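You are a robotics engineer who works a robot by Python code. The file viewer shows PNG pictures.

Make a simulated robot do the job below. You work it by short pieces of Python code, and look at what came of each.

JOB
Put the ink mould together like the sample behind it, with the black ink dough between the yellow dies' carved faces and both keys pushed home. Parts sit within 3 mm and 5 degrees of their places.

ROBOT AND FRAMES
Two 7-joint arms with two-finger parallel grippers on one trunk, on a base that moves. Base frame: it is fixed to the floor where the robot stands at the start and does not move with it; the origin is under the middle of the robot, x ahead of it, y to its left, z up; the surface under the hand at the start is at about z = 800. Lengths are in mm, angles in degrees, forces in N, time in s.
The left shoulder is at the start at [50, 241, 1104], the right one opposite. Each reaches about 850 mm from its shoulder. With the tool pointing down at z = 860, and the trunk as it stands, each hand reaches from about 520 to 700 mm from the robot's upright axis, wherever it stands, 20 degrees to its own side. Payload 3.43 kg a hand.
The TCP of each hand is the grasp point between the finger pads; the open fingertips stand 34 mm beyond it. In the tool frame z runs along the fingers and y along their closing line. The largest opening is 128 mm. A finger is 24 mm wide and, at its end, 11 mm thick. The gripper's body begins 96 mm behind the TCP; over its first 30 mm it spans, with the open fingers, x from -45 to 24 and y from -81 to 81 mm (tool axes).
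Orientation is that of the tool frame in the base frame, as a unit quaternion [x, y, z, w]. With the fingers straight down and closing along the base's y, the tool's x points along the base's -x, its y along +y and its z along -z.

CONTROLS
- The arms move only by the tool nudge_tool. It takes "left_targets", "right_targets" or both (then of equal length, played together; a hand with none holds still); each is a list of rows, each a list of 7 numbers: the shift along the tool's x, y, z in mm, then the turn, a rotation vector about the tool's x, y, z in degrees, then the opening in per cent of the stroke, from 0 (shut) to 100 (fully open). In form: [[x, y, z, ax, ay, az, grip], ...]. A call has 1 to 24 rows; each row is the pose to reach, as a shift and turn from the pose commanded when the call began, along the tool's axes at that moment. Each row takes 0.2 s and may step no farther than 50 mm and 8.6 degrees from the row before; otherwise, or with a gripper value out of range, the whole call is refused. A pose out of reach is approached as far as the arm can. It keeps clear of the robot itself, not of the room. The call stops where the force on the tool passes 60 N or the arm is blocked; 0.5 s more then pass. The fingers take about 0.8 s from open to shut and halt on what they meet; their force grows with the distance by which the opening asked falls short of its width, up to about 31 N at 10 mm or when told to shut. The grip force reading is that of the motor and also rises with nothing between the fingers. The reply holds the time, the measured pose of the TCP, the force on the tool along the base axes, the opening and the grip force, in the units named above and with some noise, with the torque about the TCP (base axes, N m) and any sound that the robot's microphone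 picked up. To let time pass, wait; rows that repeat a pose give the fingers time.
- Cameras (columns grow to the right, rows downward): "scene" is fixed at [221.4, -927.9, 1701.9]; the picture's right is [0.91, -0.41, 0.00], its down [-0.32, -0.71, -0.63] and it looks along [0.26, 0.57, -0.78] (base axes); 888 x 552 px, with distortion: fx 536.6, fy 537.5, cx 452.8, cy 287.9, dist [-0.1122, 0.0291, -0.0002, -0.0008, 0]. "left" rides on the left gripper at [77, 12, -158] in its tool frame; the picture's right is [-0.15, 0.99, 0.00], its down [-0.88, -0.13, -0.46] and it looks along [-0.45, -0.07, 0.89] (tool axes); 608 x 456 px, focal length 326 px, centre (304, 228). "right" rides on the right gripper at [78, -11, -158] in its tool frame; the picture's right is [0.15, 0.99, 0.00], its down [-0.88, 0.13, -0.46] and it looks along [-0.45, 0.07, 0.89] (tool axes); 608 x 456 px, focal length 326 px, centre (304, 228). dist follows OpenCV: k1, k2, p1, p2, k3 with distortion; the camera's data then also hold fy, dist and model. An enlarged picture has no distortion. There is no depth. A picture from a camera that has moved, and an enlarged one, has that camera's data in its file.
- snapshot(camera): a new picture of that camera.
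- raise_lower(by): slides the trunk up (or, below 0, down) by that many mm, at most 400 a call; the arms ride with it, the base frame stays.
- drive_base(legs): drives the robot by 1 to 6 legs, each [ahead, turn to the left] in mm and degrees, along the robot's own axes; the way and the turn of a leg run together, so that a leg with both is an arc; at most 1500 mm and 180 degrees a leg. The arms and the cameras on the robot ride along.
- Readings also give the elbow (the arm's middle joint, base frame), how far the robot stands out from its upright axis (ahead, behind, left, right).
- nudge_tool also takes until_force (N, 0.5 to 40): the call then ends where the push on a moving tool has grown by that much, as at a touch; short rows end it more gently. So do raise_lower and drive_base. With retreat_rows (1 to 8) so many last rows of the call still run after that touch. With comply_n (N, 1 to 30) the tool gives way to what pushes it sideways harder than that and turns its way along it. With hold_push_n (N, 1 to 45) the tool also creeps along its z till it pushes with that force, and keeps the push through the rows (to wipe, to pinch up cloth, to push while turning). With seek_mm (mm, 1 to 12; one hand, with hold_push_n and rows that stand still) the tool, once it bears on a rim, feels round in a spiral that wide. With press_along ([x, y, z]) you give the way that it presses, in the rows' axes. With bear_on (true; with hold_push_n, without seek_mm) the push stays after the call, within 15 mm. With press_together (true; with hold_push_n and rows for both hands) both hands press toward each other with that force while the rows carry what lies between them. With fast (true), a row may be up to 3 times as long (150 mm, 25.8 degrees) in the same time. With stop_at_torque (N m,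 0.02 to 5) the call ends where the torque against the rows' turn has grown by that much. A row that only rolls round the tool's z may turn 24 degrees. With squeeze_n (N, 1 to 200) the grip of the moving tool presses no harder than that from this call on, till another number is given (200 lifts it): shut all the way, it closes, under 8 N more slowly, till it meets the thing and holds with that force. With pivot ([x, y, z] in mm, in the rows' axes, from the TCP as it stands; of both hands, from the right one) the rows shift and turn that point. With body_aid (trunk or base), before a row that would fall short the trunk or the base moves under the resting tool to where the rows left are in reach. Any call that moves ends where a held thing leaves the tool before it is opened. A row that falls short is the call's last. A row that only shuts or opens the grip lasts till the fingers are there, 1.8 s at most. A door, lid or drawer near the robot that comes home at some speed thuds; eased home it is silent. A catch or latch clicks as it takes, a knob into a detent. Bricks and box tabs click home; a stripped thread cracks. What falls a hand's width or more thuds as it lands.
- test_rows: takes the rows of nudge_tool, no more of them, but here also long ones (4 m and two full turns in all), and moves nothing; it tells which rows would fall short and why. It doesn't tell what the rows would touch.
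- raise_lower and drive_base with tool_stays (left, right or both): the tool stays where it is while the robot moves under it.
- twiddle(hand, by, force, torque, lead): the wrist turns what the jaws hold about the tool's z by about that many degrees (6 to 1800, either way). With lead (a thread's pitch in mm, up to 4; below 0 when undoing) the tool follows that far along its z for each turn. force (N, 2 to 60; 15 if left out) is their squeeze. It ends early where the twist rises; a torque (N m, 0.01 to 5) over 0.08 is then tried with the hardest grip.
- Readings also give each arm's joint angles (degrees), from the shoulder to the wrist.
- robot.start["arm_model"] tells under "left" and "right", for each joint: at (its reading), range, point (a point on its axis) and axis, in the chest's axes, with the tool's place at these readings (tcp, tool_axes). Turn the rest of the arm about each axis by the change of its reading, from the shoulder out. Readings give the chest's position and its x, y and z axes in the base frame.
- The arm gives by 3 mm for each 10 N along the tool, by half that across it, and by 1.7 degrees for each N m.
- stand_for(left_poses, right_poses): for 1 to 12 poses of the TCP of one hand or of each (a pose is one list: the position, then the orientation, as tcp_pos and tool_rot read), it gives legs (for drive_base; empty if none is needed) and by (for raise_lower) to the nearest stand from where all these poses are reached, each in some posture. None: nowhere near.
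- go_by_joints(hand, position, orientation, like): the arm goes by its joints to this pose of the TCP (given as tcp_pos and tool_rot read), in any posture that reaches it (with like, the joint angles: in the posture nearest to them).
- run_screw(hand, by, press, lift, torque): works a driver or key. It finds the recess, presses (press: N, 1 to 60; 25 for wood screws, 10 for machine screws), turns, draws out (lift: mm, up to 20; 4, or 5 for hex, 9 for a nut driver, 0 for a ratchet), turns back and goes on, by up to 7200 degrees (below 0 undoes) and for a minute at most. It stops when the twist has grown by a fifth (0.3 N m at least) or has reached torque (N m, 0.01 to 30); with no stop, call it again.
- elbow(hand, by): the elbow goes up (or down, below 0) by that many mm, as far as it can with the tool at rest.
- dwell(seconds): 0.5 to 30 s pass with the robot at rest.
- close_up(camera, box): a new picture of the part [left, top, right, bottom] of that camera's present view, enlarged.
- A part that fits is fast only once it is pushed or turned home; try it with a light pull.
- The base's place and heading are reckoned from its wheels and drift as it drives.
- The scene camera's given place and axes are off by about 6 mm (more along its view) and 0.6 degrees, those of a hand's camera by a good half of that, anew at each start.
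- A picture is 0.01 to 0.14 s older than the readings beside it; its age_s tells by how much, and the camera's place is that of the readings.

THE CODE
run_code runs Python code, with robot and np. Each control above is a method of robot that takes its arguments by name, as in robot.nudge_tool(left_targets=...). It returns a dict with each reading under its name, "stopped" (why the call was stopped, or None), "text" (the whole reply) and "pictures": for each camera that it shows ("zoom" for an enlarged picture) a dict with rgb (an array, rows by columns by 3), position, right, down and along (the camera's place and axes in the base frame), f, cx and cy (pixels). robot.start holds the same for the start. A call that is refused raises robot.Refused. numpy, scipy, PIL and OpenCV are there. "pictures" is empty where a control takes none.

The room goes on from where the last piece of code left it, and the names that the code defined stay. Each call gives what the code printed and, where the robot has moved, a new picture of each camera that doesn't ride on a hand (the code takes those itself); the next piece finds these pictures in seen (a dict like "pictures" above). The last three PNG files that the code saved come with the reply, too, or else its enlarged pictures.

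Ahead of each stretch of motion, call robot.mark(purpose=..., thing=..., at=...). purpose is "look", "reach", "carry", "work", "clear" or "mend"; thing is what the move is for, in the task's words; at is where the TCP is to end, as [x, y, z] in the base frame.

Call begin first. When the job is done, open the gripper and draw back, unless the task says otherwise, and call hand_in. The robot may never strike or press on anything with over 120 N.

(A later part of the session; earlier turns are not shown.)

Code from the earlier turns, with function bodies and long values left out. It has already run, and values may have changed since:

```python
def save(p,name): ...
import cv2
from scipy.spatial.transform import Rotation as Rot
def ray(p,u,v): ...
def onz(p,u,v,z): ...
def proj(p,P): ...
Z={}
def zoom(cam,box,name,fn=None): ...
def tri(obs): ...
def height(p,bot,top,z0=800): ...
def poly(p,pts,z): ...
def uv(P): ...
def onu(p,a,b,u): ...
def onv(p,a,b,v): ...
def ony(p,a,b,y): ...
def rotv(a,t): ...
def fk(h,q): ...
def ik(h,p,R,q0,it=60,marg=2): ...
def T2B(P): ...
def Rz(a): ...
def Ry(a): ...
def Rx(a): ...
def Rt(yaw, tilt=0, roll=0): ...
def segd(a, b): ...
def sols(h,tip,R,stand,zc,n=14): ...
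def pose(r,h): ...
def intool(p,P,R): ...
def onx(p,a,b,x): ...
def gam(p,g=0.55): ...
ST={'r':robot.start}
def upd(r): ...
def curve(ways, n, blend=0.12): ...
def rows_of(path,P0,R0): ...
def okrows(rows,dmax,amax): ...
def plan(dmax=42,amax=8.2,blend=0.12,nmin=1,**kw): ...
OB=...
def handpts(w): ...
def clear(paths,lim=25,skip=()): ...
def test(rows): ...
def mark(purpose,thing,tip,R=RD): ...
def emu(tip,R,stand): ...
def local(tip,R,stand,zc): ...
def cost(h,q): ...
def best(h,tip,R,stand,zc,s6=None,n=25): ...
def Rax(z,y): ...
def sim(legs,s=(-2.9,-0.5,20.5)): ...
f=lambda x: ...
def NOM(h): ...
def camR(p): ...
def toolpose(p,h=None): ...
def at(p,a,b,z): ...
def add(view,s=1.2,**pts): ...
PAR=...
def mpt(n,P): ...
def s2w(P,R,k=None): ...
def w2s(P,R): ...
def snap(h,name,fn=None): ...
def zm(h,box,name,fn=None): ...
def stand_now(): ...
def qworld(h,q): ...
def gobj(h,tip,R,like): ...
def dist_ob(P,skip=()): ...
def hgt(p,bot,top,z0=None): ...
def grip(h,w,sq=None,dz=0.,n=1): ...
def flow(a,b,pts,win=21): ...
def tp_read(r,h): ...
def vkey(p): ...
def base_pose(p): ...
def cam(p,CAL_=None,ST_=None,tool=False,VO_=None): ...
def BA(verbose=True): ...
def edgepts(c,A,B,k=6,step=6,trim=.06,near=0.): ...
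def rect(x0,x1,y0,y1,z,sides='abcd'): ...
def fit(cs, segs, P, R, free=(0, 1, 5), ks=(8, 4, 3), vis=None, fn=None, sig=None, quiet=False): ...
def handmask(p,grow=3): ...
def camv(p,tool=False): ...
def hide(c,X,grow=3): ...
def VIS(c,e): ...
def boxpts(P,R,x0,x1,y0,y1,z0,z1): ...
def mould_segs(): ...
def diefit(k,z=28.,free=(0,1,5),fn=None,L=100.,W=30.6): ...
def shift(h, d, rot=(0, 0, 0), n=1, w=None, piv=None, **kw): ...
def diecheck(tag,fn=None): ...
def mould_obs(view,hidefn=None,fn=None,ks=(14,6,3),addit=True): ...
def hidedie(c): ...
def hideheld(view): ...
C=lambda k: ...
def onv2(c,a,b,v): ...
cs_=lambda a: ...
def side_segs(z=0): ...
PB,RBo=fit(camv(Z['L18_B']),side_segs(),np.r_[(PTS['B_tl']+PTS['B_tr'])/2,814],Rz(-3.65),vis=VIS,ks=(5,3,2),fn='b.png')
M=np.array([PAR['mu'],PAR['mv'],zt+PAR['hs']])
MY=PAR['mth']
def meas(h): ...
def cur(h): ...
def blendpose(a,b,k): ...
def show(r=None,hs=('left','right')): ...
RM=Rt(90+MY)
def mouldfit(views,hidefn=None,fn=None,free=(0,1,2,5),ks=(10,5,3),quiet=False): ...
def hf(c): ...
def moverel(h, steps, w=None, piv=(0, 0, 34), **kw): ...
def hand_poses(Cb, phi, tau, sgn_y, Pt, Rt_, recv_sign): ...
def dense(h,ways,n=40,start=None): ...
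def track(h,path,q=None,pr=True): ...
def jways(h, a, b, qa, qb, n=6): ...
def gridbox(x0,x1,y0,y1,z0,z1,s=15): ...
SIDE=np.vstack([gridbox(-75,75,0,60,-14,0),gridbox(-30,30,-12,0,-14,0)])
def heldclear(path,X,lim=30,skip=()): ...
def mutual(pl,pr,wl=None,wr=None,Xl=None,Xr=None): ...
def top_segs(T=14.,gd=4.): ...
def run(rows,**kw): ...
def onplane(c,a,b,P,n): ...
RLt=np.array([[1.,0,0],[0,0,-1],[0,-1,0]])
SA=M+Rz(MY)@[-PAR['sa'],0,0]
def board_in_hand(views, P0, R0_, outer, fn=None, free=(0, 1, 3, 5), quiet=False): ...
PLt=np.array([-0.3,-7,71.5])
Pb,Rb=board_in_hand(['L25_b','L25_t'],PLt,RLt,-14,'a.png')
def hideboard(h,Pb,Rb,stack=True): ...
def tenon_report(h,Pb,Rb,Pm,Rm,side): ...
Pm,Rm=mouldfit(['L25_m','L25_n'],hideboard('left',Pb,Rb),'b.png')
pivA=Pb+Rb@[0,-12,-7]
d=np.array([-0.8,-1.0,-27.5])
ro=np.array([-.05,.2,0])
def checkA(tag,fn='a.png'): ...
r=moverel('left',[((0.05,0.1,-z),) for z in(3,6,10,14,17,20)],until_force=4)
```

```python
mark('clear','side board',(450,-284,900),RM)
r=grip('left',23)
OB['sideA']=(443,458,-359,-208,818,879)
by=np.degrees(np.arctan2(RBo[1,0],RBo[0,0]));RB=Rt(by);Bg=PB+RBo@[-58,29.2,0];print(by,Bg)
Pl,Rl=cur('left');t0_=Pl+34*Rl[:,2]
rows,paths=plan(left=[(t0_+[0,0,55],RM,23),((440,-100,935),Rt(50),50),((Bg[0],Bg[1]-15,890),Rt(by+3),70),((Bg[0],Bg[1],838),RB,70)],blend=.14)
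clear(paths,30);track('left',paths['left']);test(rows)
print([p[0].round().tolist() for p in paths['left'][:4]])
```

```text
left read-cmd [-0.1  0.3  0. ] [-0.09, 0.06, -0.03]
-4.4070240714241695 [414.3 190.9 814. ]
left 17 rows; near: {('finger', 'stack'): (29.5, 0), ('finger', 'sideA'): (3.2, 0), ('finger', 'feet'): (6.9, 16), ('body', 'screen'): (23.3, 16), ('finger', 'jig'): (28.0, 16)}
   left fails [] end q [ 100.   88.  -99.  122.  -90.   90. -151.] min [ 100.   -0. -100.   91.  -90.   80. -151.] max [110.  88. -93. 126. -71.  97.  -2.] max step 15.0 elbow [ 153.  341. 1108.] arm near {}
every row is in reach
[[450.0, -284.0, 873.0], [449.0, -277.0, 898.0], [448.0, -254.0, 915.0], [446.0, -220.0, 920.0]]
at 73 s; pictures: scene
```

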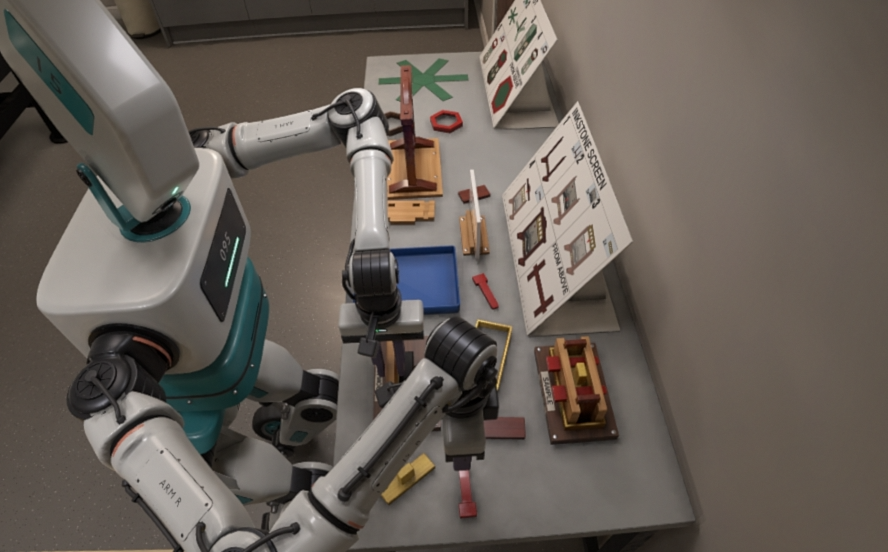

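```python
mark('reach','second side board',(Bg[0],Bg[1],802),RB)
r=run(rows);show(r,['left'])
snap('left','L28','a.png');zm('left',[170,90,470,315],'L28_B')
PB,RBo=fit(camv(Z['L28_B']),side_segs(),PB,RBo,vis=VIS,ks=(8,4,2),fn='b.png')
zm('right',[400,0,608,190],'R28_m','c.png')
```

```text
left read-cmd [-0.4 -0.4 -0.4] [-0.26, 0.2, 0.18]
t 76.4 stopped None chest z 1107.6
  left tip [413.8 190.4 837.6] z [-0.003, -0.005, -1.0] y [0.074, 0.997, -0.005] F [-0.   0.3 -0.3] M [-0.03, 0.01, -0.01] w 69.4 0.0 q [96.8, 87.8, -97.0, 121.5, -89.6, 89.8, -150.8] elbow [ 161.1  339.7 1109.2]
  fit [468.8, 158.12, 814.0] dx [-1.07, 0.78, 0.05] res [(0, 0, 5, 0.5), (0, 1, 32, 0.4), (0, 3, 28, -0.6), (0, 5, 6, -0.4), (0, 6, 8, -0.3), (0, 9, 20, -0.3), (0, 10, 4, 0.1), (0, 11, 4, 0.1), (0, 12, 7, 0.2), (0, 13, 4, -0.7), (0, 14, 7, 0.6), (0, 15, 5, 0.5), (0, 16, 3, 0.0), (0, 18, 3, 0.7), (0, 19, 4, 0.0), (0, 20, 29, 0.9), (0, 21, 28, 0.1)]
at 76 s; pictures: scene, a.png, b.png, c.png
```

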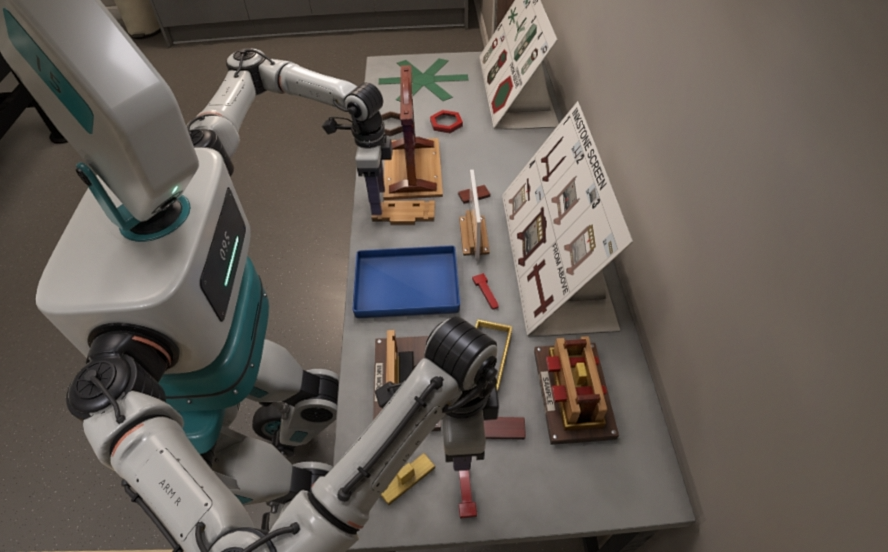

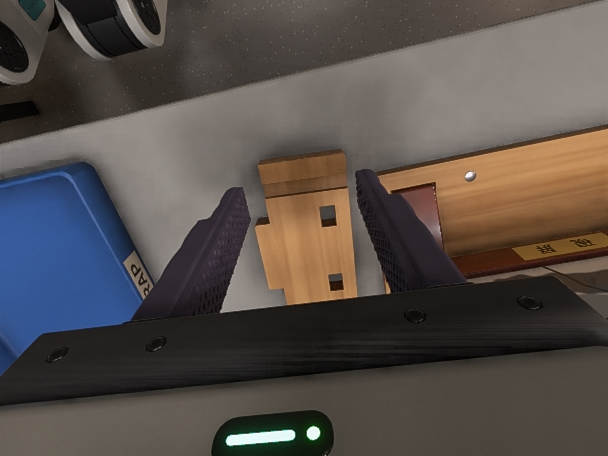

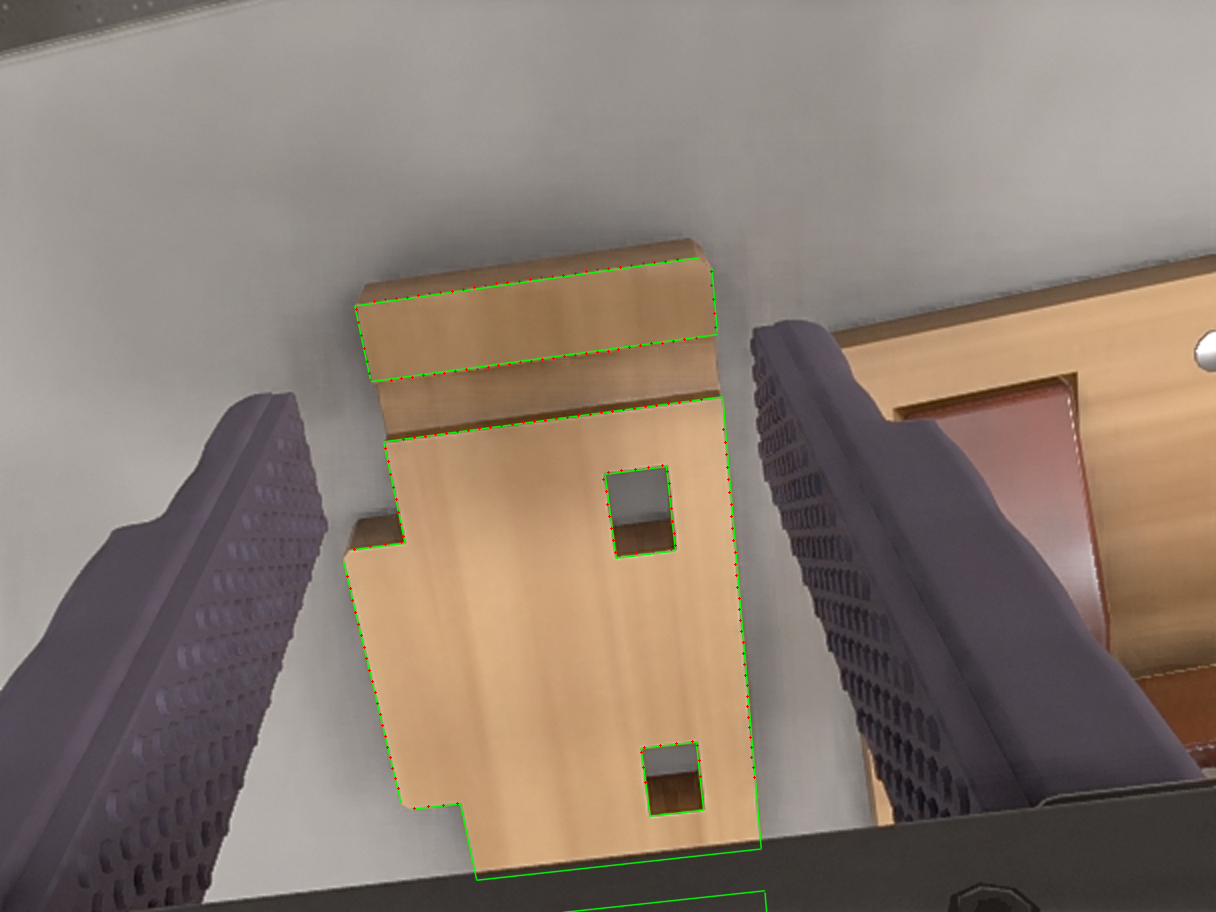

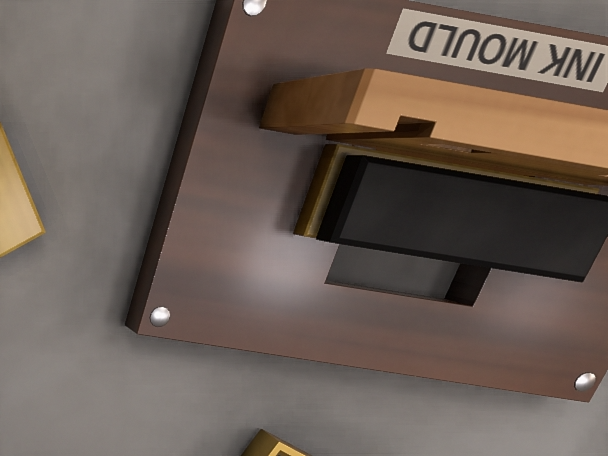

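```python
Bg=PB+RBo@[-58.5,29.3,0];Pl,Rl=meas('left');tipm=Pl+34*Rl[:,2];Pc,Rc=cur('left');tipc=Pc+34*Rc[:,2];print(Bg,tipm,tipc)
d=np.r_[Bg[:2]-tipm[:2],802-tipc[2]];ro=np.degrees(Rot.from_matrix(Rt(-4.36)@Rc.T).as_rotvec());print(d,ro)
r=moverel('left',[(d*[1,1,.15],ro),(d*[1,1,.45],ro),(d*[1,1,.75],ro),(d*[1,1,.93],ro),(d,ro)],w=68,until_force=4);show(r,['left'])
assert not r['stopped'] or meas('left')[0][2]<838
r=grip('left',0,200);show(r,['left'])
snap('left','L29','a.png');zm('left',[170,90,470,315],'L29_B')
PBt,RBt=fit(camv(Z['L29_B'],True),side_segs(),(-58.5,-30,22),np.diag([-1.,1,-1]),free=(0,1,2,5),vis=VIS,ks=(6,3,2))
```

```text
[412.7 191.8 814. ] [413.8 190.4 837.6] [414.1 190.7 837.9]
[ -1.1   1.4 -35.9] [ 0.1 -0.1 -0. ]
   left read-cmd [-1.2 -1.1 -0.5] [-0.21, -0.14, 0.13]
t 78.4 stopped None chest z 1107.6
  left tip [411.9 190.9 801.5] z [0.003, -0.004, -1.0] y [0.074, 0.997, -0.003] F [ 0.3 -0.5  0.1] M [0.01, -0.03, -0.04] w 68.1 0.1 q [92.3, 88.1, -99.7, 121.5, -93.8, 83.5, -150.8] elbow [ 156.1  339.8 1105.9]
   left read-cmd [-0.9 -1.1 -0.5] [-0.18, -0.12, 0.11]
t 79.6 stopped None chest z 1107.6
  left tip [412.  190.7 801.4] z [0.003, -0.004, -1.0] y [0.074, 0.997, -0.003] F [ 0.1 -0.2  0.5] M [-0.03, -0.02, 0.01] w 59.7 30.6 q [92.3, 88.1, -99.7, 121.6, -93.8, 83.4, -150.8] elbow [ 156.1  339.8 1105.9]
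  fit [-58.9, -30.02, 22.08] dx [-0.4, -0.02, 0.08, -0.09] res [(0, 1, 19, 0.2), (0, 3, 32, -1.1), (0, 6, 6, 0.1), (0, 9, 10, -0.2), (0, 10, 3, 0.4), (0, 12, 7, 0.2), (0, 13, 5, -0.6), (0, 14, 7, 0.8), (0, 15, 5, 0.5), (0, 20, 32, 1.1), (0, 21, 32, 0.2)]
at 80 s; pictures: scene, a.png
```

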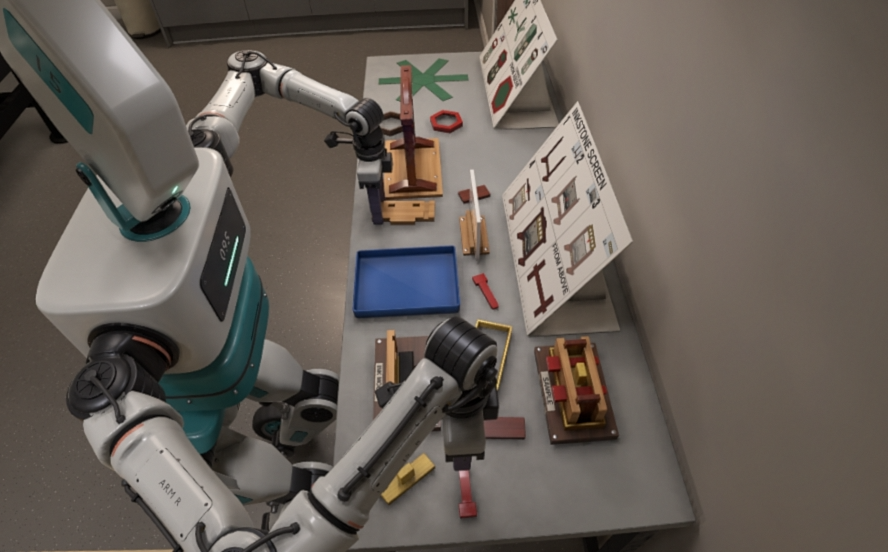

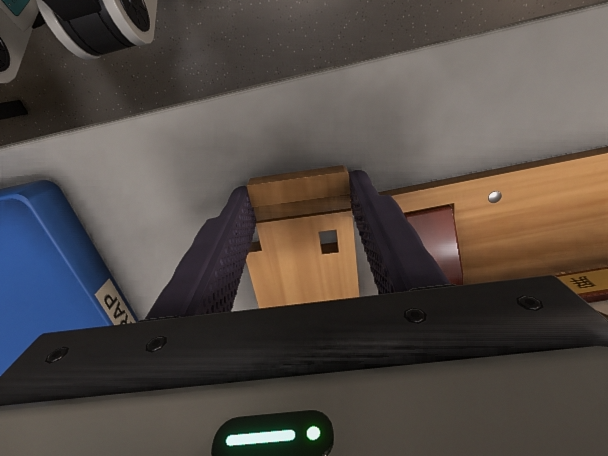

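```python
XB=SIDE@RBt.T+PBt
gB,rcB,bB=hand_poses((462,-200,955),-90,0,1,PBt,RBt,1);print(gB[0],rcB[0],np.degrees(np.arctan2(-rcB[1][1,0],-rcB[1][0,0])))
via=(np.array([440,70,915.]),Rt(18))
W0=jways('left',via,gB,[104,60,-98,118,-85,92,-115],[75,55,-95,112,-20,45,-19],6);print([w[0].round().tolist() for w in W0])
Pl,Rl=cur('left');t0_=Pl+34*Rl[:,2]
WL=[(t0_+[0,-6,45],Rl)]+W0
rows,paths=plan(left=WL,right=[((520,-400,1020),Rt(0),34),(rcB[0]+[0,-25,70],rcB[1],34),(rcB[0]+[0,0,58],rcB[1],34)],blend=.1)
clear({'left':[(t,R,60) for t,R,g in paths['left']],'right':paths['right']},40);heldclear(paths['left'],XB,40);mutual(paths['left'],paths['right'],wl=60,Xl=XB)
for h in paths: track(h,paths[h])
print(len(rows['left']));test({h:v[:24] for h,v in rows.items()})
idx=sorted(set(np.linspace(0,len(rows['left'])-1,24).round().astype(int)));test({h:[v[i] for i in idx] for h,v in rows.items()})
```

```text
[ 520.8 -204.9  955. ] [ 462. -200.  961.] 3.508354649267438e-15
[[440.0, 70.0, 915.0], [414.0, -0.0, 900.0], [397.0, -67.0, 906.0], [398.0, -124.0, 926.0], [421.0, -168.0, 949.0], [464.0, -195.0, 962.0], [521.0, -205.0, 955.0]]
left 29 rows; near: {('finger', 'table'): (16.6, 0), ('finger', 'jig'): (12.0, 0), ('finger', 'feet'): (11.1, 0), ('body', 'screen'): (26.2, 0), ('wrist', 'screen'): (33.6, 0), ('cam', 'panel'): (7.4, 27)}
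right 29 rows; near: {}
   held near {'table': (14.5, 0), 'screen': (17.4, 0), 'jig': (21.5, 0), 'feet': (26.8, 0), 'tray': (-16.4, 13), 'sideA': (27.8, 25)}
   hands apart [548, 524, 487, 443, 403, 374, 356, 341, 328, 308, 287, 267, 249, 233, 213, 191, 170, 149, 130, 109, 86, 63, 43, 32, 28, 30, 29, 35, 36]
   left fails [] end q [ 72.  53. -94.  99.   4.  44. -24.] min [  72.   53.  -98.   99.  -92.   44. -149.] max [102.  88. -90. 124.   4.  97. -24.] max step 14.0 elbow [ 315.  266. 1044.] arm near {'screen': (40, 21)}
   right fails [] end q [ 106.    9.  -75.   90.  107. -107.   85.] min [  95.    9.  -77.   90.   94. -113.   46.] max [ 106.   48.  -73.   97.  108. -107.   85.] max step 2.0 elbow [ 421. -483. 1198.] arm near {}
29
every row is in reach
left hand would fall short: row 23, 24 (row 23: the arm would meet the other arm; short by 4.0 mm and 189.0 degrees; another posture of the arm reaches the last pose; with body_aid the robot looks for a place from which the rows are in reach)
at 80 s; pictures: scene
```

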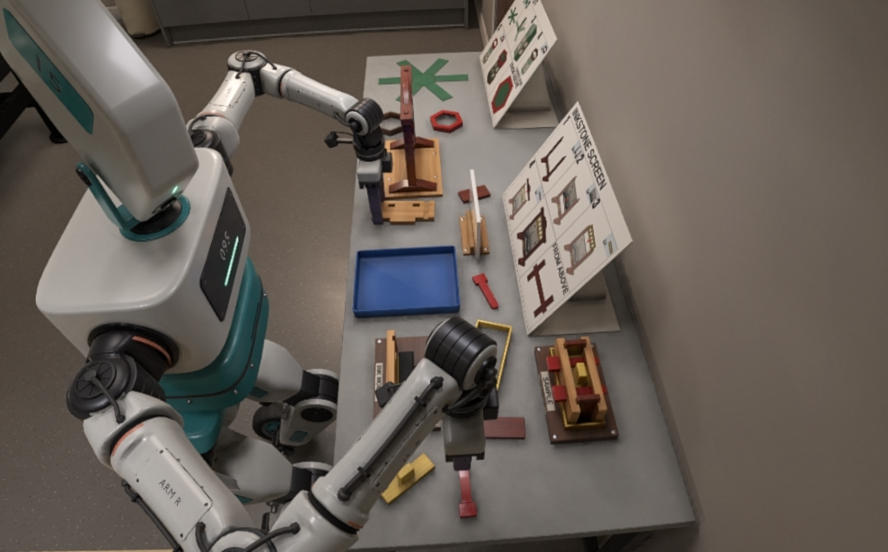

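```python
gB,rcB,bB=hand_poses((450,-205,962),-90,0,1,PBt,RBt,1)
via=(np.array([440,70,960.]),Rt(18))
W0=jways('left',via,gB,[108,60,-95,115,-85,95,-115],[75,55,-95,102,0,45,-22],6)
W0=[(w[0]+np.array([0,0,z]),w[1]) for w,z in zip(W0,(0,22,32,28,12,-4,0))];print([w[0].round().tolist() for w in W0])
WL=[(t0_+[0,-6,45],Rl)]+W0
rows,paths=plan(left=WL,right=[((520,-420,1020),Rt(0),34),(rcB[0]+[0,-60,66],rcB[1],34),(rcB[0]+[0,0,58],rcB[1],34)],blend=.1)
clear({'left':[(t,R,60) for t,R,g in paths['left']],'right':paths['right']},40);heldclear(paths['left'],XB,50);mutual(paths['left'],paths['right'],wl=60,Xl=XB)
for h in paths: track(h,paths[h])
# split at the first via pose, each part eased on its own
rows1,paths1=plan(left=WL[:2],right=[((530,-430,1005),Rt(0),34)],blend=.3);print(len(rows1['left']));test(rows1);heldclear(paths1['left'],XB,30)
```

```text
[[440.0, 70.0, 960.0], [411.0, -3.0, 961.0], [390.0, -71.0, 973.0], [388.0, -129.0, 987.0], [411.0, -173.0, 990.0], [454.0, -200.0, 979.0], [509.0, -210.0, 962.0]]
left 30 rows; near: {('finger', 'table'): (17.1, 0), ('finger', 'jig'): (11.9, 0), ('finger', 'feet'): (11.0, 0), ('body', 'screen'): (26.0, 0), ('wrist', 'screen'): (33.5, 0), ('cam', 'panel'): (20.2, 29)}
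right 30 rows; near: {}
   held near {'table': (15.0, 0), 'screen': (17.1, 0), 'jig': (21.2, 0), 'feet': (26.4, 0), 'tray': (33.6, 18), 'sideA': (37.7, 26)}
   hands apart [549, 528, 496, 460, 423, 391, 366, 347, 330, 312, 295, 278, 257, 233, 208, 185, 164, 144, 123, 106, 90, 72, 52, 36, 24, 19, 23, 27, 34, 36]
   left fails [] end q [ 74.  54. -97. 103.   6.  42. -25.] min [  74.   54.  -98.  103.  -92.   42. -150.] max [107.  88. -86. 124.   6. 102. -25.] max step 11.0 elbow [ 313.  270. 1052.] arm near {}
   right fails [] end q [ 107.   11.  -75.   93.  109. -107.   87.] min [  95.   11.  -77.   93.   94. -113.   46.] max [ 107.   48.  -73.  101.  110. -107.   87.] max step 2.0 elbow [ 418. -489. 1204.] arm near {}
8
every row is in reach
   held near {'table': (13.8, 0), 'screen': (15.2, 0), 'jig': (18.5, 0), 'feet': (24.1, 0)}
at 80 s; pictures: scene
```

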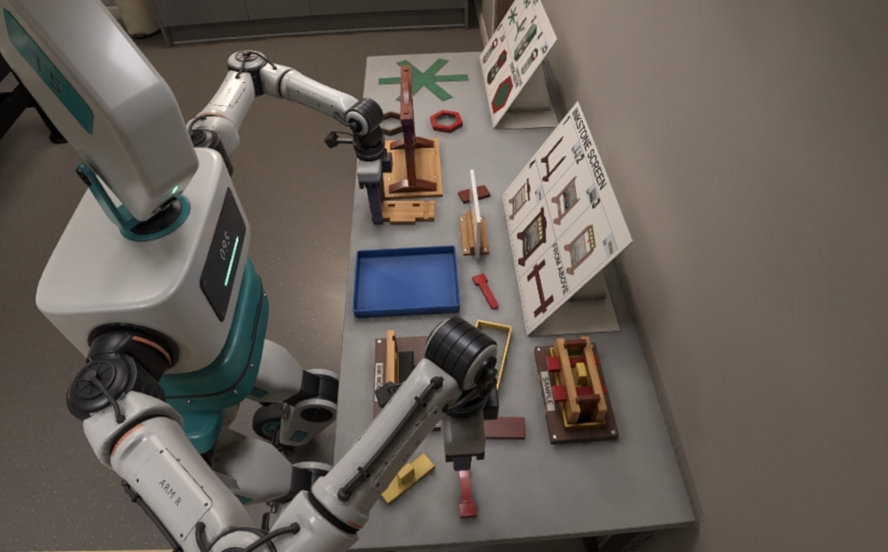

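```python
mark('carry','second side board',gB[0],gB[1])
rows1,paths1=plan(left=WL[:2],blend=.3)
r=run(rows1);show(r,['left'])
snap('left','L30','a.png')
rows,paths=plan(left=W0[1:],right=[((510,-390,1025),Rt(0),34),(rcB[0]+[0,-85,70],rcB[1],34),(rcB[0]+[0,0,60],rcB[1],34)],blend=.1,amax=8.45)
clear({'left':[(t,R,60) for t,R,g in paths['left']],'right':paths['right']},40);heldclear(paths['left'],XB,50);mutual(paths['left'],paths['right'],wl=60,Xl=XB)
for h in paths: track(h,paths[h])
print(len(rows['left']));test({h:v[:24] for h,v in rows.items()})
```

```text
left read-cmd [ 0.6 -0.7 -1.2] [-0.22, 0.29, -0.25]
t 81.6 stopped None chest z 1105.5
  left tip [440.4  69.2 958.8] z [-0.005, -0.004, -1.0] y [-0.305, 0.952, -0.002] F [ 0.4  0.8 -1.3] M [-0.05, 0.02, -0.02] w 59.7 31.6 q [110.9, 64.5, -89.7, 119.0, -72.2, 102.3, -106.0] elbow [ 266.8  303.6 1160.4]
left 23 rows; near: {('cam', 'panel'): (20.2, 22)}
right 23 rows; near: {}
   held near {'tray': (33.7, 11), 'sideA': (37.8, 19)}
   hands apart [416, 395, 371, 348, 327, 308, 292, 268, 243, 216, 190, 166, 141, 121, 101, 78, 56, 39, 23, 25, 28, 35, 38]
   left fails [] end q [ 77.  54. -99. 103.   8.  42. -27.] min [  77.   54.  -99.  103.  -70.   42. -103.] max [111.  64. -89. 118.   8. 102. -27.] max step 5.0 elbow [ 315.  270. 1057.] arm near {}
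   right fails [] end q [ 108.   10.  -75.   92.  109. -107.   87.] min [  95.   10.  -77.   92.   95. -113.   47.] max [ 108.   48.  -72.  102.  111. -107.   87.] max step 3.0 elbow [ 418. -489. 1204.] arm near {}
23
every row is in reach
at 82 s; pictures: scene, a.png
```

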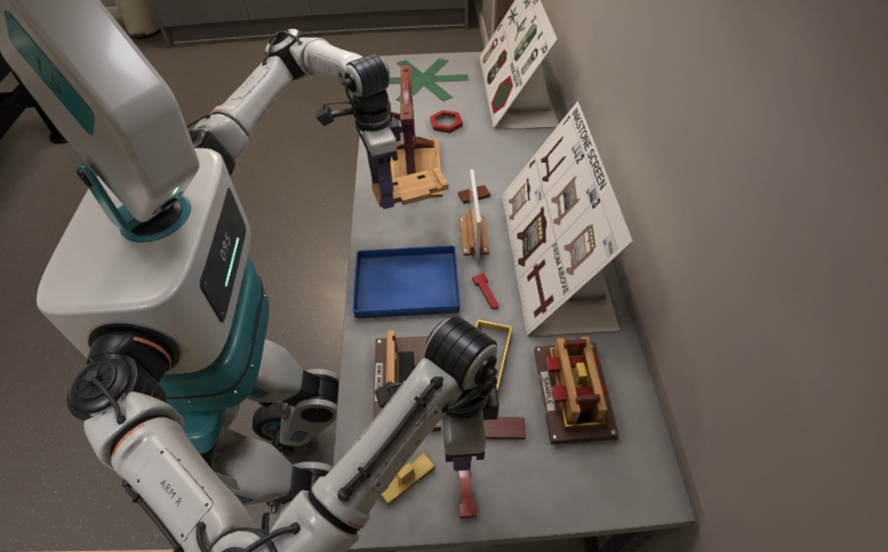

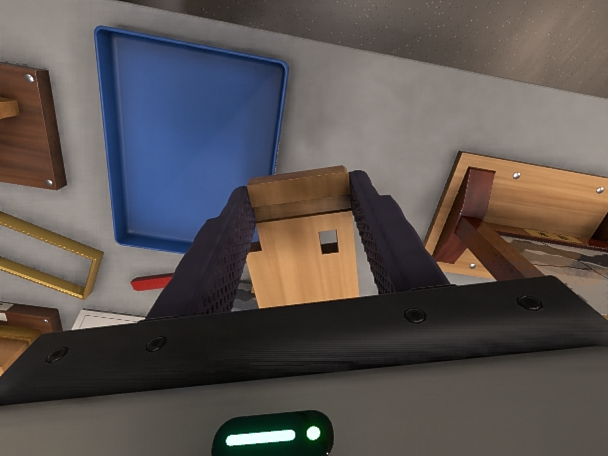

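```python
r=run(rows);show(r)
snap('right','R31','b.png');zm('right',[205,55,405,205],'R31_B2');zm('right',[180,80,430,320],'R31_B');zm('left',[170,90,470,315],'L31_B')
PBt2,RBt2=fit(camv(Z['L31_B'],True),side_segs(),PBt,RBt,free=(0,1,2,4,5),vis=VIS,ks=(6,3,2),sig=(1,1,.5,1,1))
def recv_fit(h,g,views,Pt,Rt_,outer,sgn,fn=None,start=None):
    Pg,Rg=meas(g);Ob0,Rb0=(Pg+Rg@Pt,Rg@Rt_) if start is None else start;Ph,Rh=meas(h);near=1 if (Rh.T@Rb0)[0,0]>0 else -1
    cs=[camv(Z[v]) for v in views]
    for c in cs:
        for s in(-1,1): hide(c,boxpts(Pg,Rg,-13,13,s*29,s*47,-96,35))
    tp=top_segs();sg=(tp[1:] if outer==-14 else [tp[0]]+tp[4:])+[((75*near,58,0),(75*near,58,-14)),((-75,0,outer),(-62,0,outer)),((-49,0,outer),(-31,0,outer)),((31,0,outer),(49,0,outer)),((62,0,outer),(75,0,outer)),((-28,-12,outer),(28,-12,outer))]
    Ob,Rb=fit(cs,sg,Ob0,Rb0,free=(0,1,5),vis=VIS,ks=(8,4,2.5),fn=fn)
    t=Rh.T@(Ob+Rb@[0,60,-7]-Ph);e=np.degrees(Rot.from_matrix(Rax(-Rb[:,1],sgn*Rb[:,2])@Rh.T).as_rotvec());print('board top centre in tool',t,'turn to go',e.round(2).tolist());return Ob,Rb,t,e
Ob,Rb,t,e=recv_fit('right','left',['R31_B2','R31_B'],PBt2,RBt2,-14,1,'a.png')
```

```text
left read-cmd [ 1.1 -1.2 -0.4] [0.11, -0.15, -0.06]
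   right read-cmd [0.9 0.  0.9] [-0.21, -0.25, -0.14]
t 86.7 stopped None chest z 1105.8
  left tip [ 510.  -211.1  961.5] z [-0.001, -1.0, -0.002] y [-0.003, -0.002, 1.0] F [-0.4  0.6 -0.9] M [0.0, -0.04, 0.0] w 59.7 31.3 q [76.8, 53.7, -99.5, 102.3, 8.0, 42.3, -27.0] elbow [ 317.4  269.1 1056.3]
  right tip [ 451.1 -205.1 1028.9] z [0.003, -0.004, -1.0] y [0.002, 1.0, -0.004] F [-0.4 -0.5  0.2] M [0.01, -0.01, -0.01] w 33.6 0.1 q [117.5, 12.0, -86.6, 92.3, 117.4, -97.8, 83.2] elbow [ 397.8 -493.4 1249.4]
  fit [-59.07, -30.25, 22.54] dx [-0.17, -0.22, 0.46, 0.4, 0.02] res [(0, 1, 20, 0.2), (0, 3, 24, -0.7), (0, 6, 6, -0.4), (0, 9, 10, 0.1), (0, 10, 3, 0.3), (0, 12, 7, -1.2), (0, 13, 5, -0.3), (0, 14, 7, 0.3), (0, 15, 5, 0.7), (0, 20, 32, 0.8), (0, 21, 32, -0.0)]
  fit [450.55, -197.23, 931.16] dx [-0.45, 2.29, -0.19] res [(0, 0, 43, -0.2), (0, 1, 10, 0.0), (0, 6, 3, -1.4), (0, 7, 3, -0.6), (0, 8, 9, -0.1), (0, 9, 11, 0.5), (0, 11, 3, -0.0), (0, 12, 11, 0.4), (0, 13, 9, 0.6), (0, 14, 26, 0.4), (1, 0, 28, -0.4), (1, 1, 4, -0.2), (1, 6, 3, -0.8), (1, 7, 3, -0.2), (1, 8, 5, -0.2), (1, 11, 2, 2.3), (1, 14, 4, 0.1)]
board top centre in tool [ 0.7  0.9 71.7] turn to go [0.31, 0.09, 0.29]
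at 87 s; pictures: scene, b.png, a.png
```

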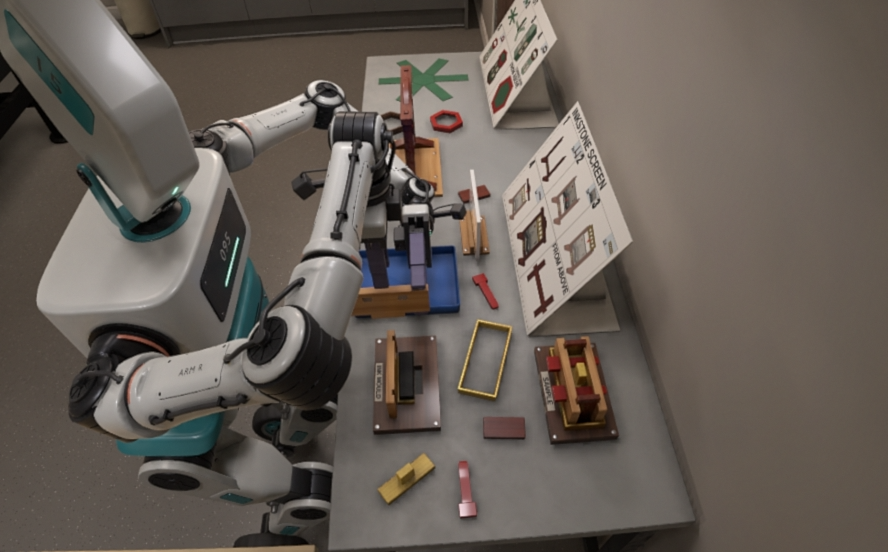

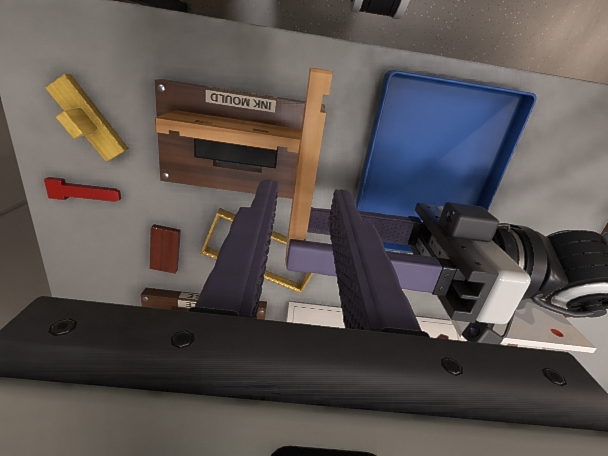

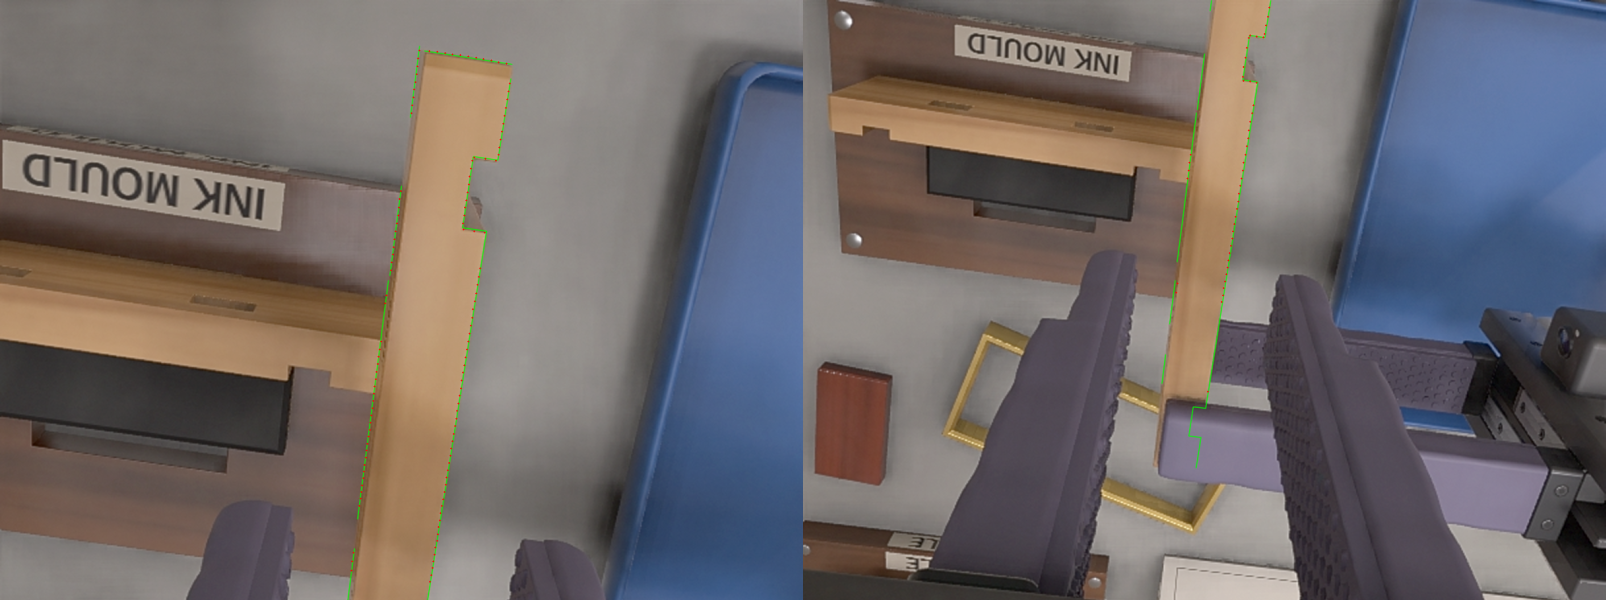

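```python
mark('reach','second side board',rcB[0],rcB[1])
Pr,Rr=meas('right');d=Rr@[0.7,0.9,59.5];dr=e*0.5
r=moverel('right',[(d*f,dr*f) for f in(.15,.45,.75,.93,1)],w=28);show(r,['right'])
zm('right',[205,55,405,205],'R32_B2');zm('right',[180,80,430,320],'R32_B')
Ob,Rb,t,e=recv_fit('right','left',['R32_B2','R32_B'],PBt2,RBt2,-14,1,'a.png',start=(Ob,Rb))
assert abs(t[1])<2 and abs(t[0])<3
r=grip('right',0,200);show(r)
assert 11<r['right_grip_width']<15.5
mark('clear','second side board',gB[0]-50*gB[1][:,2],gB[1])
r=grip('left',80);show(r)
zm('left',[170,90,470,315],'L33_B','b.png')
Pl,Rl=meas('left');c=camv(Z['L33_B']);Ob2,Rb2=fit(c,side_segs(),Pl+Rl@PBt,Rl@RBt,free=(0,1,2,3,4,5),vis=VIS,ks=(6,3,2),sig=(2,2,2,.5,.5,.5))
Pr,Rr=meas('right');print('board top centre in right tool',Rr.T@(Ob2+Rb2@[0,60,-7]-Pr),Rr.T@np.degrees(Rot.from_matrix(Rax(-Rb2[:,1],Rb2[:,2])@Rr.T).as_rotvec()))
```

```text
right read-cmd [-0.4 -0.2  0.3] [-0.42, -0.11, -0.12]
t 88.3 stopped None chest z 1105.8
  right tip [ 449.5 -204.8  969.1] z [0.001, -0.006, -1.0] y [0.0, 1.0, -0.006] F [0.2 0.8 0.4] M [-0.03, 0.01, -0.04] w 27.6 0.0 q [112.1, 13.1, -90.0, 98.6, 112.0, -92.1, 86.1] elbow [ 407.5 -502.4 1223.4]
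  fit [450.88, -196.98, 931.16] dx [0.33, 0.25, 0.11] res [(0, 0, 30, 0.2), (0, 1, 13, -0.0), (0, 6, 4, -0.3), (0, 7, 4, 0.8), (0, 8, 11, -0.0), (0, 9, 15, -0.3), (0, 12, 13, 0.1), (0, 13, 11, 0.2), (0, 14, 29, 0.5), (1, 0, 32, -0.2), (1, 1, 8, -0.3), (1, 6, 3, -0.1), (1, 7, 3, 0.9), (1, 8, 7, -0.3), (1, 12, 8, -0.3), (1, 13, 3, -0.1), (1, 14, 22, -0.2)]
board top centre in tool [-1.4  0.6 12. ] turn to go [0.45, -0.0, 0.29]
   right read-cmd [-1.2 -0.3  1.1] [0.36, -0.2, 0.01]
t 89.0 stopped None chest z 1105.8
  left tip [ 509.5 -209.8  961.5] z [0.002, -1.0, -0.002] y [-0.003, -0.002, 1.0] F [ 0.2 -0.9 -1. ] M [0.06, -0.01, 0.02] w 59.7 31.4 q [76.7, 53.6, -99.5, 102.5, 8.1, 42.0, -27.1] elbow [ 317.8  269.3 1057.3]
  right tip [ 448.7 -204.5  970. ] z [0.003, 0.007, -1.0] y [-0.002, 1.0, 0.007] F [0.4 1.8 0.5] M [0.02, -0.02, 0.07] w 13.3 30.9 q [112.0, 13.5, -89.7, 98.9, 111.9, -91.7, 86.0] elbow [ 407.3 -502.  1221.2]
   left read-cmd [ 0.5  1.6 -1.2] [0.07, -0.09, 0.12]
t 89.8 stopped None chest z 1105.8
  left tip [ 509.8 -208.7  960.6] z [0.002, -1.0, -0.002] y [-0.003, -0.002, 1.0] F [-0.1  0.4 -0.1] M [0.02, -0.0, 0.01] w 79.3 0.1 q [76.7, 53.8, -99.5, 102.5, 8.0, 42.1, -27.0] elbow [ 315.4  267.9 1059. ]
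  right tip [ 448.6 -205.3  969.6] z [0.0, 0.0, -1.0] y [0.002, 1.0, 0.0] F [0.3 0.5 0.6] M [0.01, 0.0, 0.02] w 13.3 30.8 q [112.0, 13.5, -89.8, 98.9, 111.9, -91.8, 86.1] elbow [ 407.3 -502.  1221.2]
  fit [450.61, -198.98, 929.84] dx [-0.35, -2.13, -0.65, 0.15, -0.09, 0.23] res [(0, 0, 5, 0.0), (0, 1, 17, 0.6), (0, 3, 24, -0.6), (0, 5, 5, 0.0), (0, 6, 9, 0.0), (0, 9, 14, 0.1), (0, 10, 5, 0.2), (0, 12, 7, -0.8), (0, 13, 5, -0.4), (0, 14, 7, -0.0), (0, 15, 5, 0.7), (0, 20, 33, 0.9), (0, 21, 32, -0.0)]
board top centre in right tool [-1.9 -0.9 13.8] [-0.3 -0.1 -0.5]
at 90 s; pictures: scene, a.png, b.png
```

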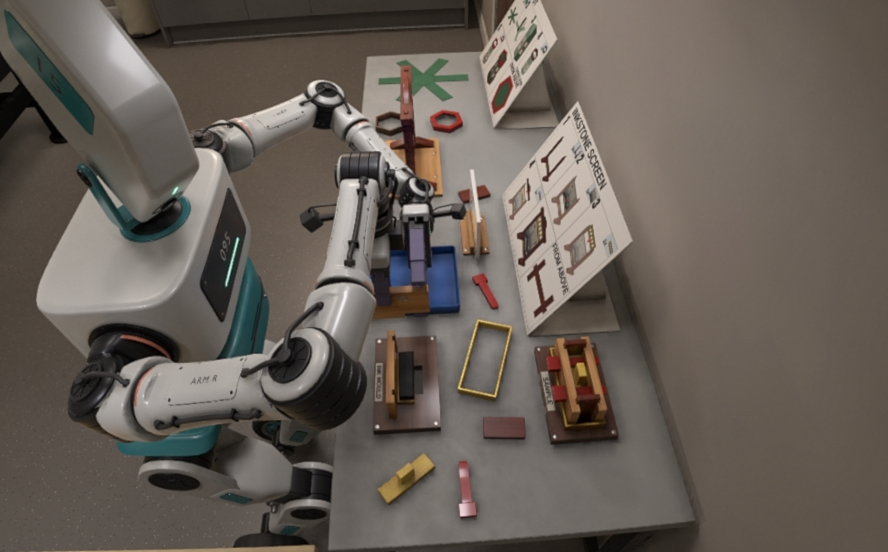

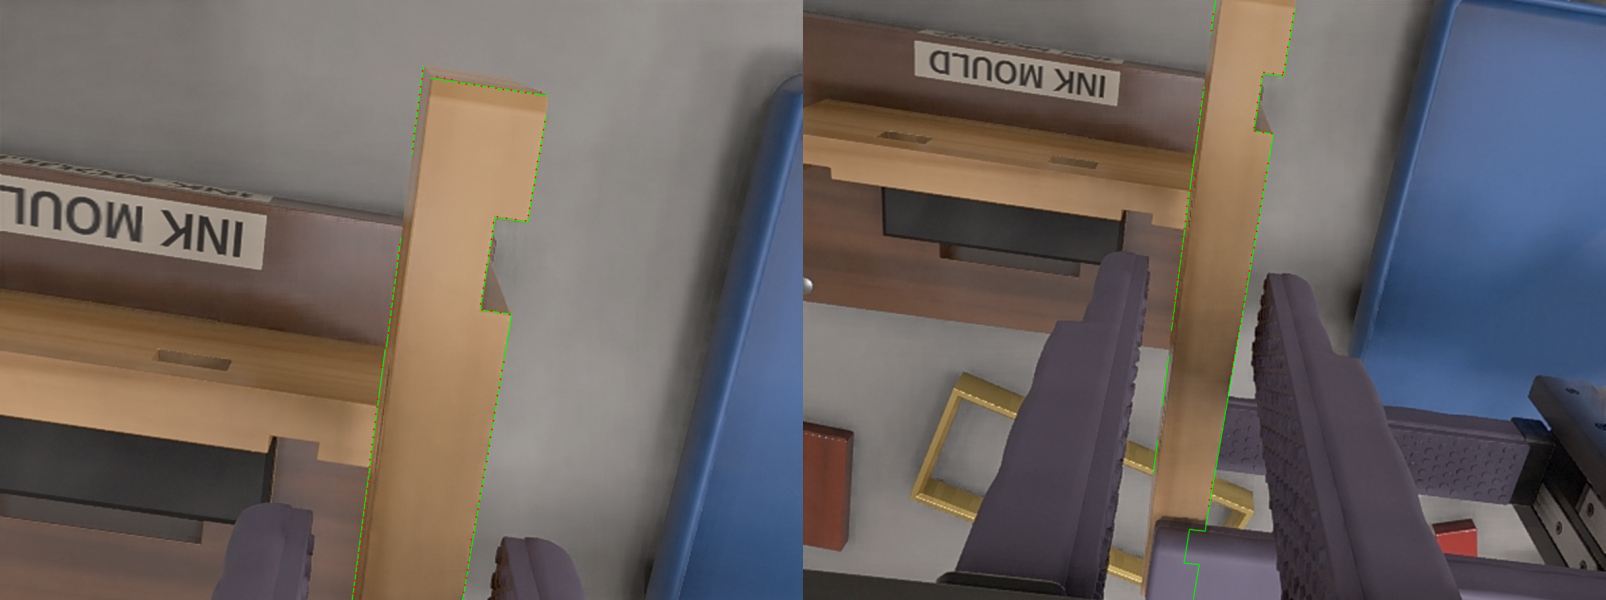

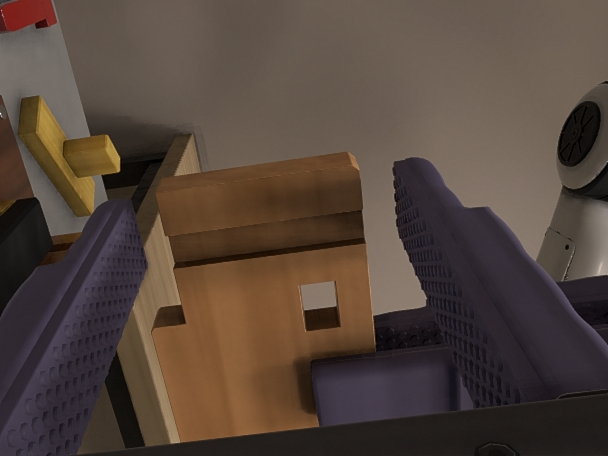

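```python
E2=np.array([at(Z['S_sideB'],*q,809.5) for q in [(617,119),(778,79),(812,134),(649,176)]]);print(E2)
dd=E2[1]+E2[2]-E2[0]-E2[3];e2y=np.degrees(np.arctan2(dd[1],dd[0]));E2c=E2.mean(0);print(E2c,e2y)
PRt=np.array([-1.6,7,72.6]);RRt=np.array([[1.,0,0],[0,0,1],[0,-1,0]]);XR=SIDE@RRt.T+PRt
SB=M+Rz(MY)@[PAR['sa'],0,0]
Pl,Rl=cur('left');back=(Pl+34*Rl[:,2]-50*Rl[:,2],Rl);via2=(np.array([520,40,975.]),Rt(e2y))
W0=jways('left',back,via2,ST['r']['left_joint angles'],[108,45,-92,100,-75,100,-110],5);print([w[0].round().tolist() for w in W0])
W=[(w[0]+np.array([10,25,20])*np.sin(np.pi*i/5),w[1],max(54,80-8*i)) for i,w in enumerate(W0)]
Pr,Rr=cur('right');t0_=Pr+34*Rr[:,2]
rows,paths=plan(left=W,right=[(t0_+[3,-14,0],Rt(3)),((490,-270,962),Rt(55)),((SB[0]+1,SB[1]-1.6,935),Rt(87)),((SB[0]+1,SB[1]-1.6,900),RM)],blend=.12,amax=8.45)
clear({'right':[(t,R,14) for t,R,g in paths['right']],'left':paths['left']},40);heldclear(paths['right'],XR,40);mutual(paths['left'],paths['right'],wr=14,Xr=XR)
for h in paths: track(h,paths[h])
print(len(rows['left']));test({h:v[:24] for h,v in rows.items()})
```

```text
[[608.3 246.7 809.5]
 [678.5 267.4 809.5]
 [689.1 231.3 809.5]
 [618.9 210.2 809.5]]
[648.7 238.9 809.5] 16.54654042023063
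[[509.0, -160.0, 962.0], [460.0, -162.0, 972.0], [432.0, -137.0, 957.0], [438.0, -91.0, 939.0], [472.0, -29.0, 939.0], [520.0, 40.0, 975.0]]
right 24 rows; near: {('finger', 'sideA'): (30.5, 23)}
left 24 rows; near: {('cam', 'panel'): (18.9, 1)}
   held near {'sideA': (27.6, 17), 'stack': (6.5, 23), 'mould': (31.4, 23)}
   hands apart [11, 34, 44, 50, 53, 59, 63, 68, 74, 80, 86, 93, 100, 108, 114, 122, 130, 140, 152, 166, 183, 198, 207, 209]
   left fails [] end q [ 110.   51.  -91.  101.  -74.  102. -112.] min [  77.   51. -100.   96.  -74.   44. -112.] max [110.  60. -91. 102.   7. 102. -27.] max step 5.0 elbow [ 323.  257. 1179.] arm near {'screen': (17, 5)}
   right fails [] end q [ 98.  26. -88. 102.  98. -94. -13.] min [ 98.  14. -90.  99.  98. -98. -13.] max [112.  26. -86. 102. 112. -92.  84.] max step 5.0 elbow [ 409. -571. 1146.] arm near {}
24
every row is in reach
at 90 s; pictures: scene
```

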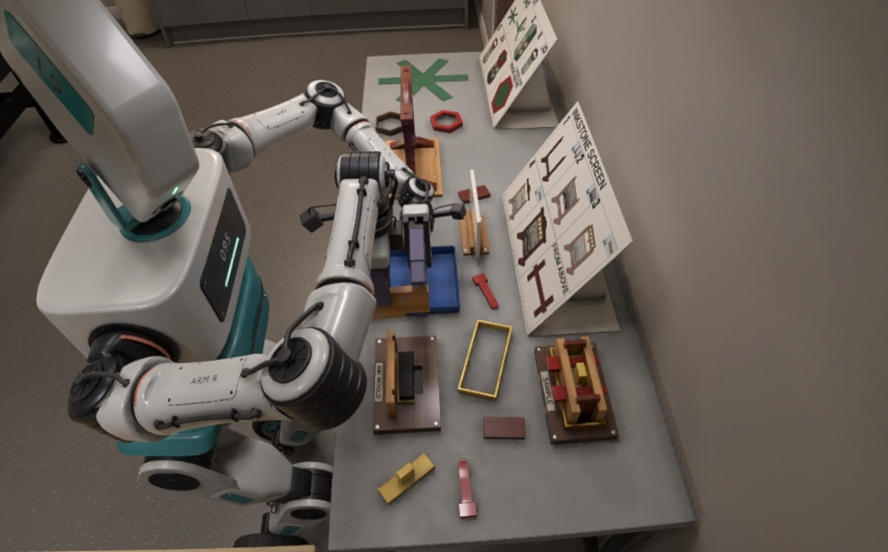

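```python
back=(Pl+34*Rl[:,2]-36*Rl[:,2],Rl)
W0=jways('left',back,via2,ST['r']['left_joint angles'],[108,45,-92,100,-75,100,-110],5)
W=[(w[0]+np.array([0,5,18])*np.sin(np.pi*i/5),w[1],max(54,80-8*max(0,i-1))) for i,w in enumerate(W0)]
rows,paths=plan(left=W,right=[(t0_+[3,-22,0],Rt(3)),((490,-275,962),Rt(50)),((SB[0]+1,SB[1]-1.6,935),Rt(87)),((SB[0]+1,SB[1]-1.6,900),RM)],blend=.12,amax=8.45)
clear({'right':[(t,R,14) for t,R,g in paths['right']],'left':paths['left']},40);heldclear(paths['right'],XR,40);mutual(paths['left'],paths['right'],wr=14,Xr=XR)
for h in paths: track(h,paths[h])
print(len(rows['left']));tr=test(rows)
assert 'every row' in tr['text']
mark('carry','second side board',(SB[0],SB[1],857),RM)
r=run(rows);show(r)
snap('right','R34','a.png');snap('left','L34','b.png')
```

```text
right 24 rows; near: {('finger', 'sideA'): (30.5, 23)}
left 24 rows; near: {('cam', 'panel'): (18.9, 0)}
   held near {'sideA': (26.9, 16), 'stack': (6.5, 23), 'mould': (31.4, 23)}
   hands apart [10, 30, 35, 39, 41, 48, 52, 58, 64, 71, 78, 84, 89, 94, 99, 105, 114, 125, 139, 155, 175, 194, 206, 209]
   left fails [] end q [ 111.   50.  -92.  101.  -74.  101. -112.] min [  77.   50. -100.   99.  -74.   44. -112.] max [111.  58. -92. 102.   7. 101. -27.] max step 5.0 elbow [ 322.  257. 1181.] arm near {'screen': (28, 5)}
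   right fails [] end q [ 98.  26. -88. 102.  98. -94. -13.] min [ 98.  14. -90.  99.  98. -97. -13.] max [112.  26. -86. 102. 112. -92.  84.] max step 5.0 elbow [ 409. -571. 1146.] arm near {}
24
every row is in reach
   left read-cmd [-0.1 -1.5  1. ] [0.18, 0.18, -0.06]
   right read-cmd [-0.7  0.  -1.7] [-0.19, 0.13, -0.06]
t 95.2 stopped None chest z 1107.3
  left tip [519.8  38.6 976. ] z [-0.003, 0.003, -1.0] y [-0.284, 0.959, 0.004] F [0.  0.8 0.5] M [-0.02, 0.02, -0.02] w 54.6 0.0 q [111.5, 50.1, -92.9, 100.4, -73.9, 101.0, -112.3] elbow [ 321.6  255.9 1182.8]
  right tip [ 497.3 -285.2  898.3] z [-0.002, -0.003, -1.0] y [-1.0, 0.004, 0.002] F [ 0.  -0.6 -0.5] M [0.02, -0.02, 0.03] w 13.3 31.3 q [98.3, 26.5, -88.7, 102.6, 98.4, -93.5, -13.1] elbow [ 404.6 -572.8 1150.7]
at 95 s; pictures: scene, a.png, b.png
```

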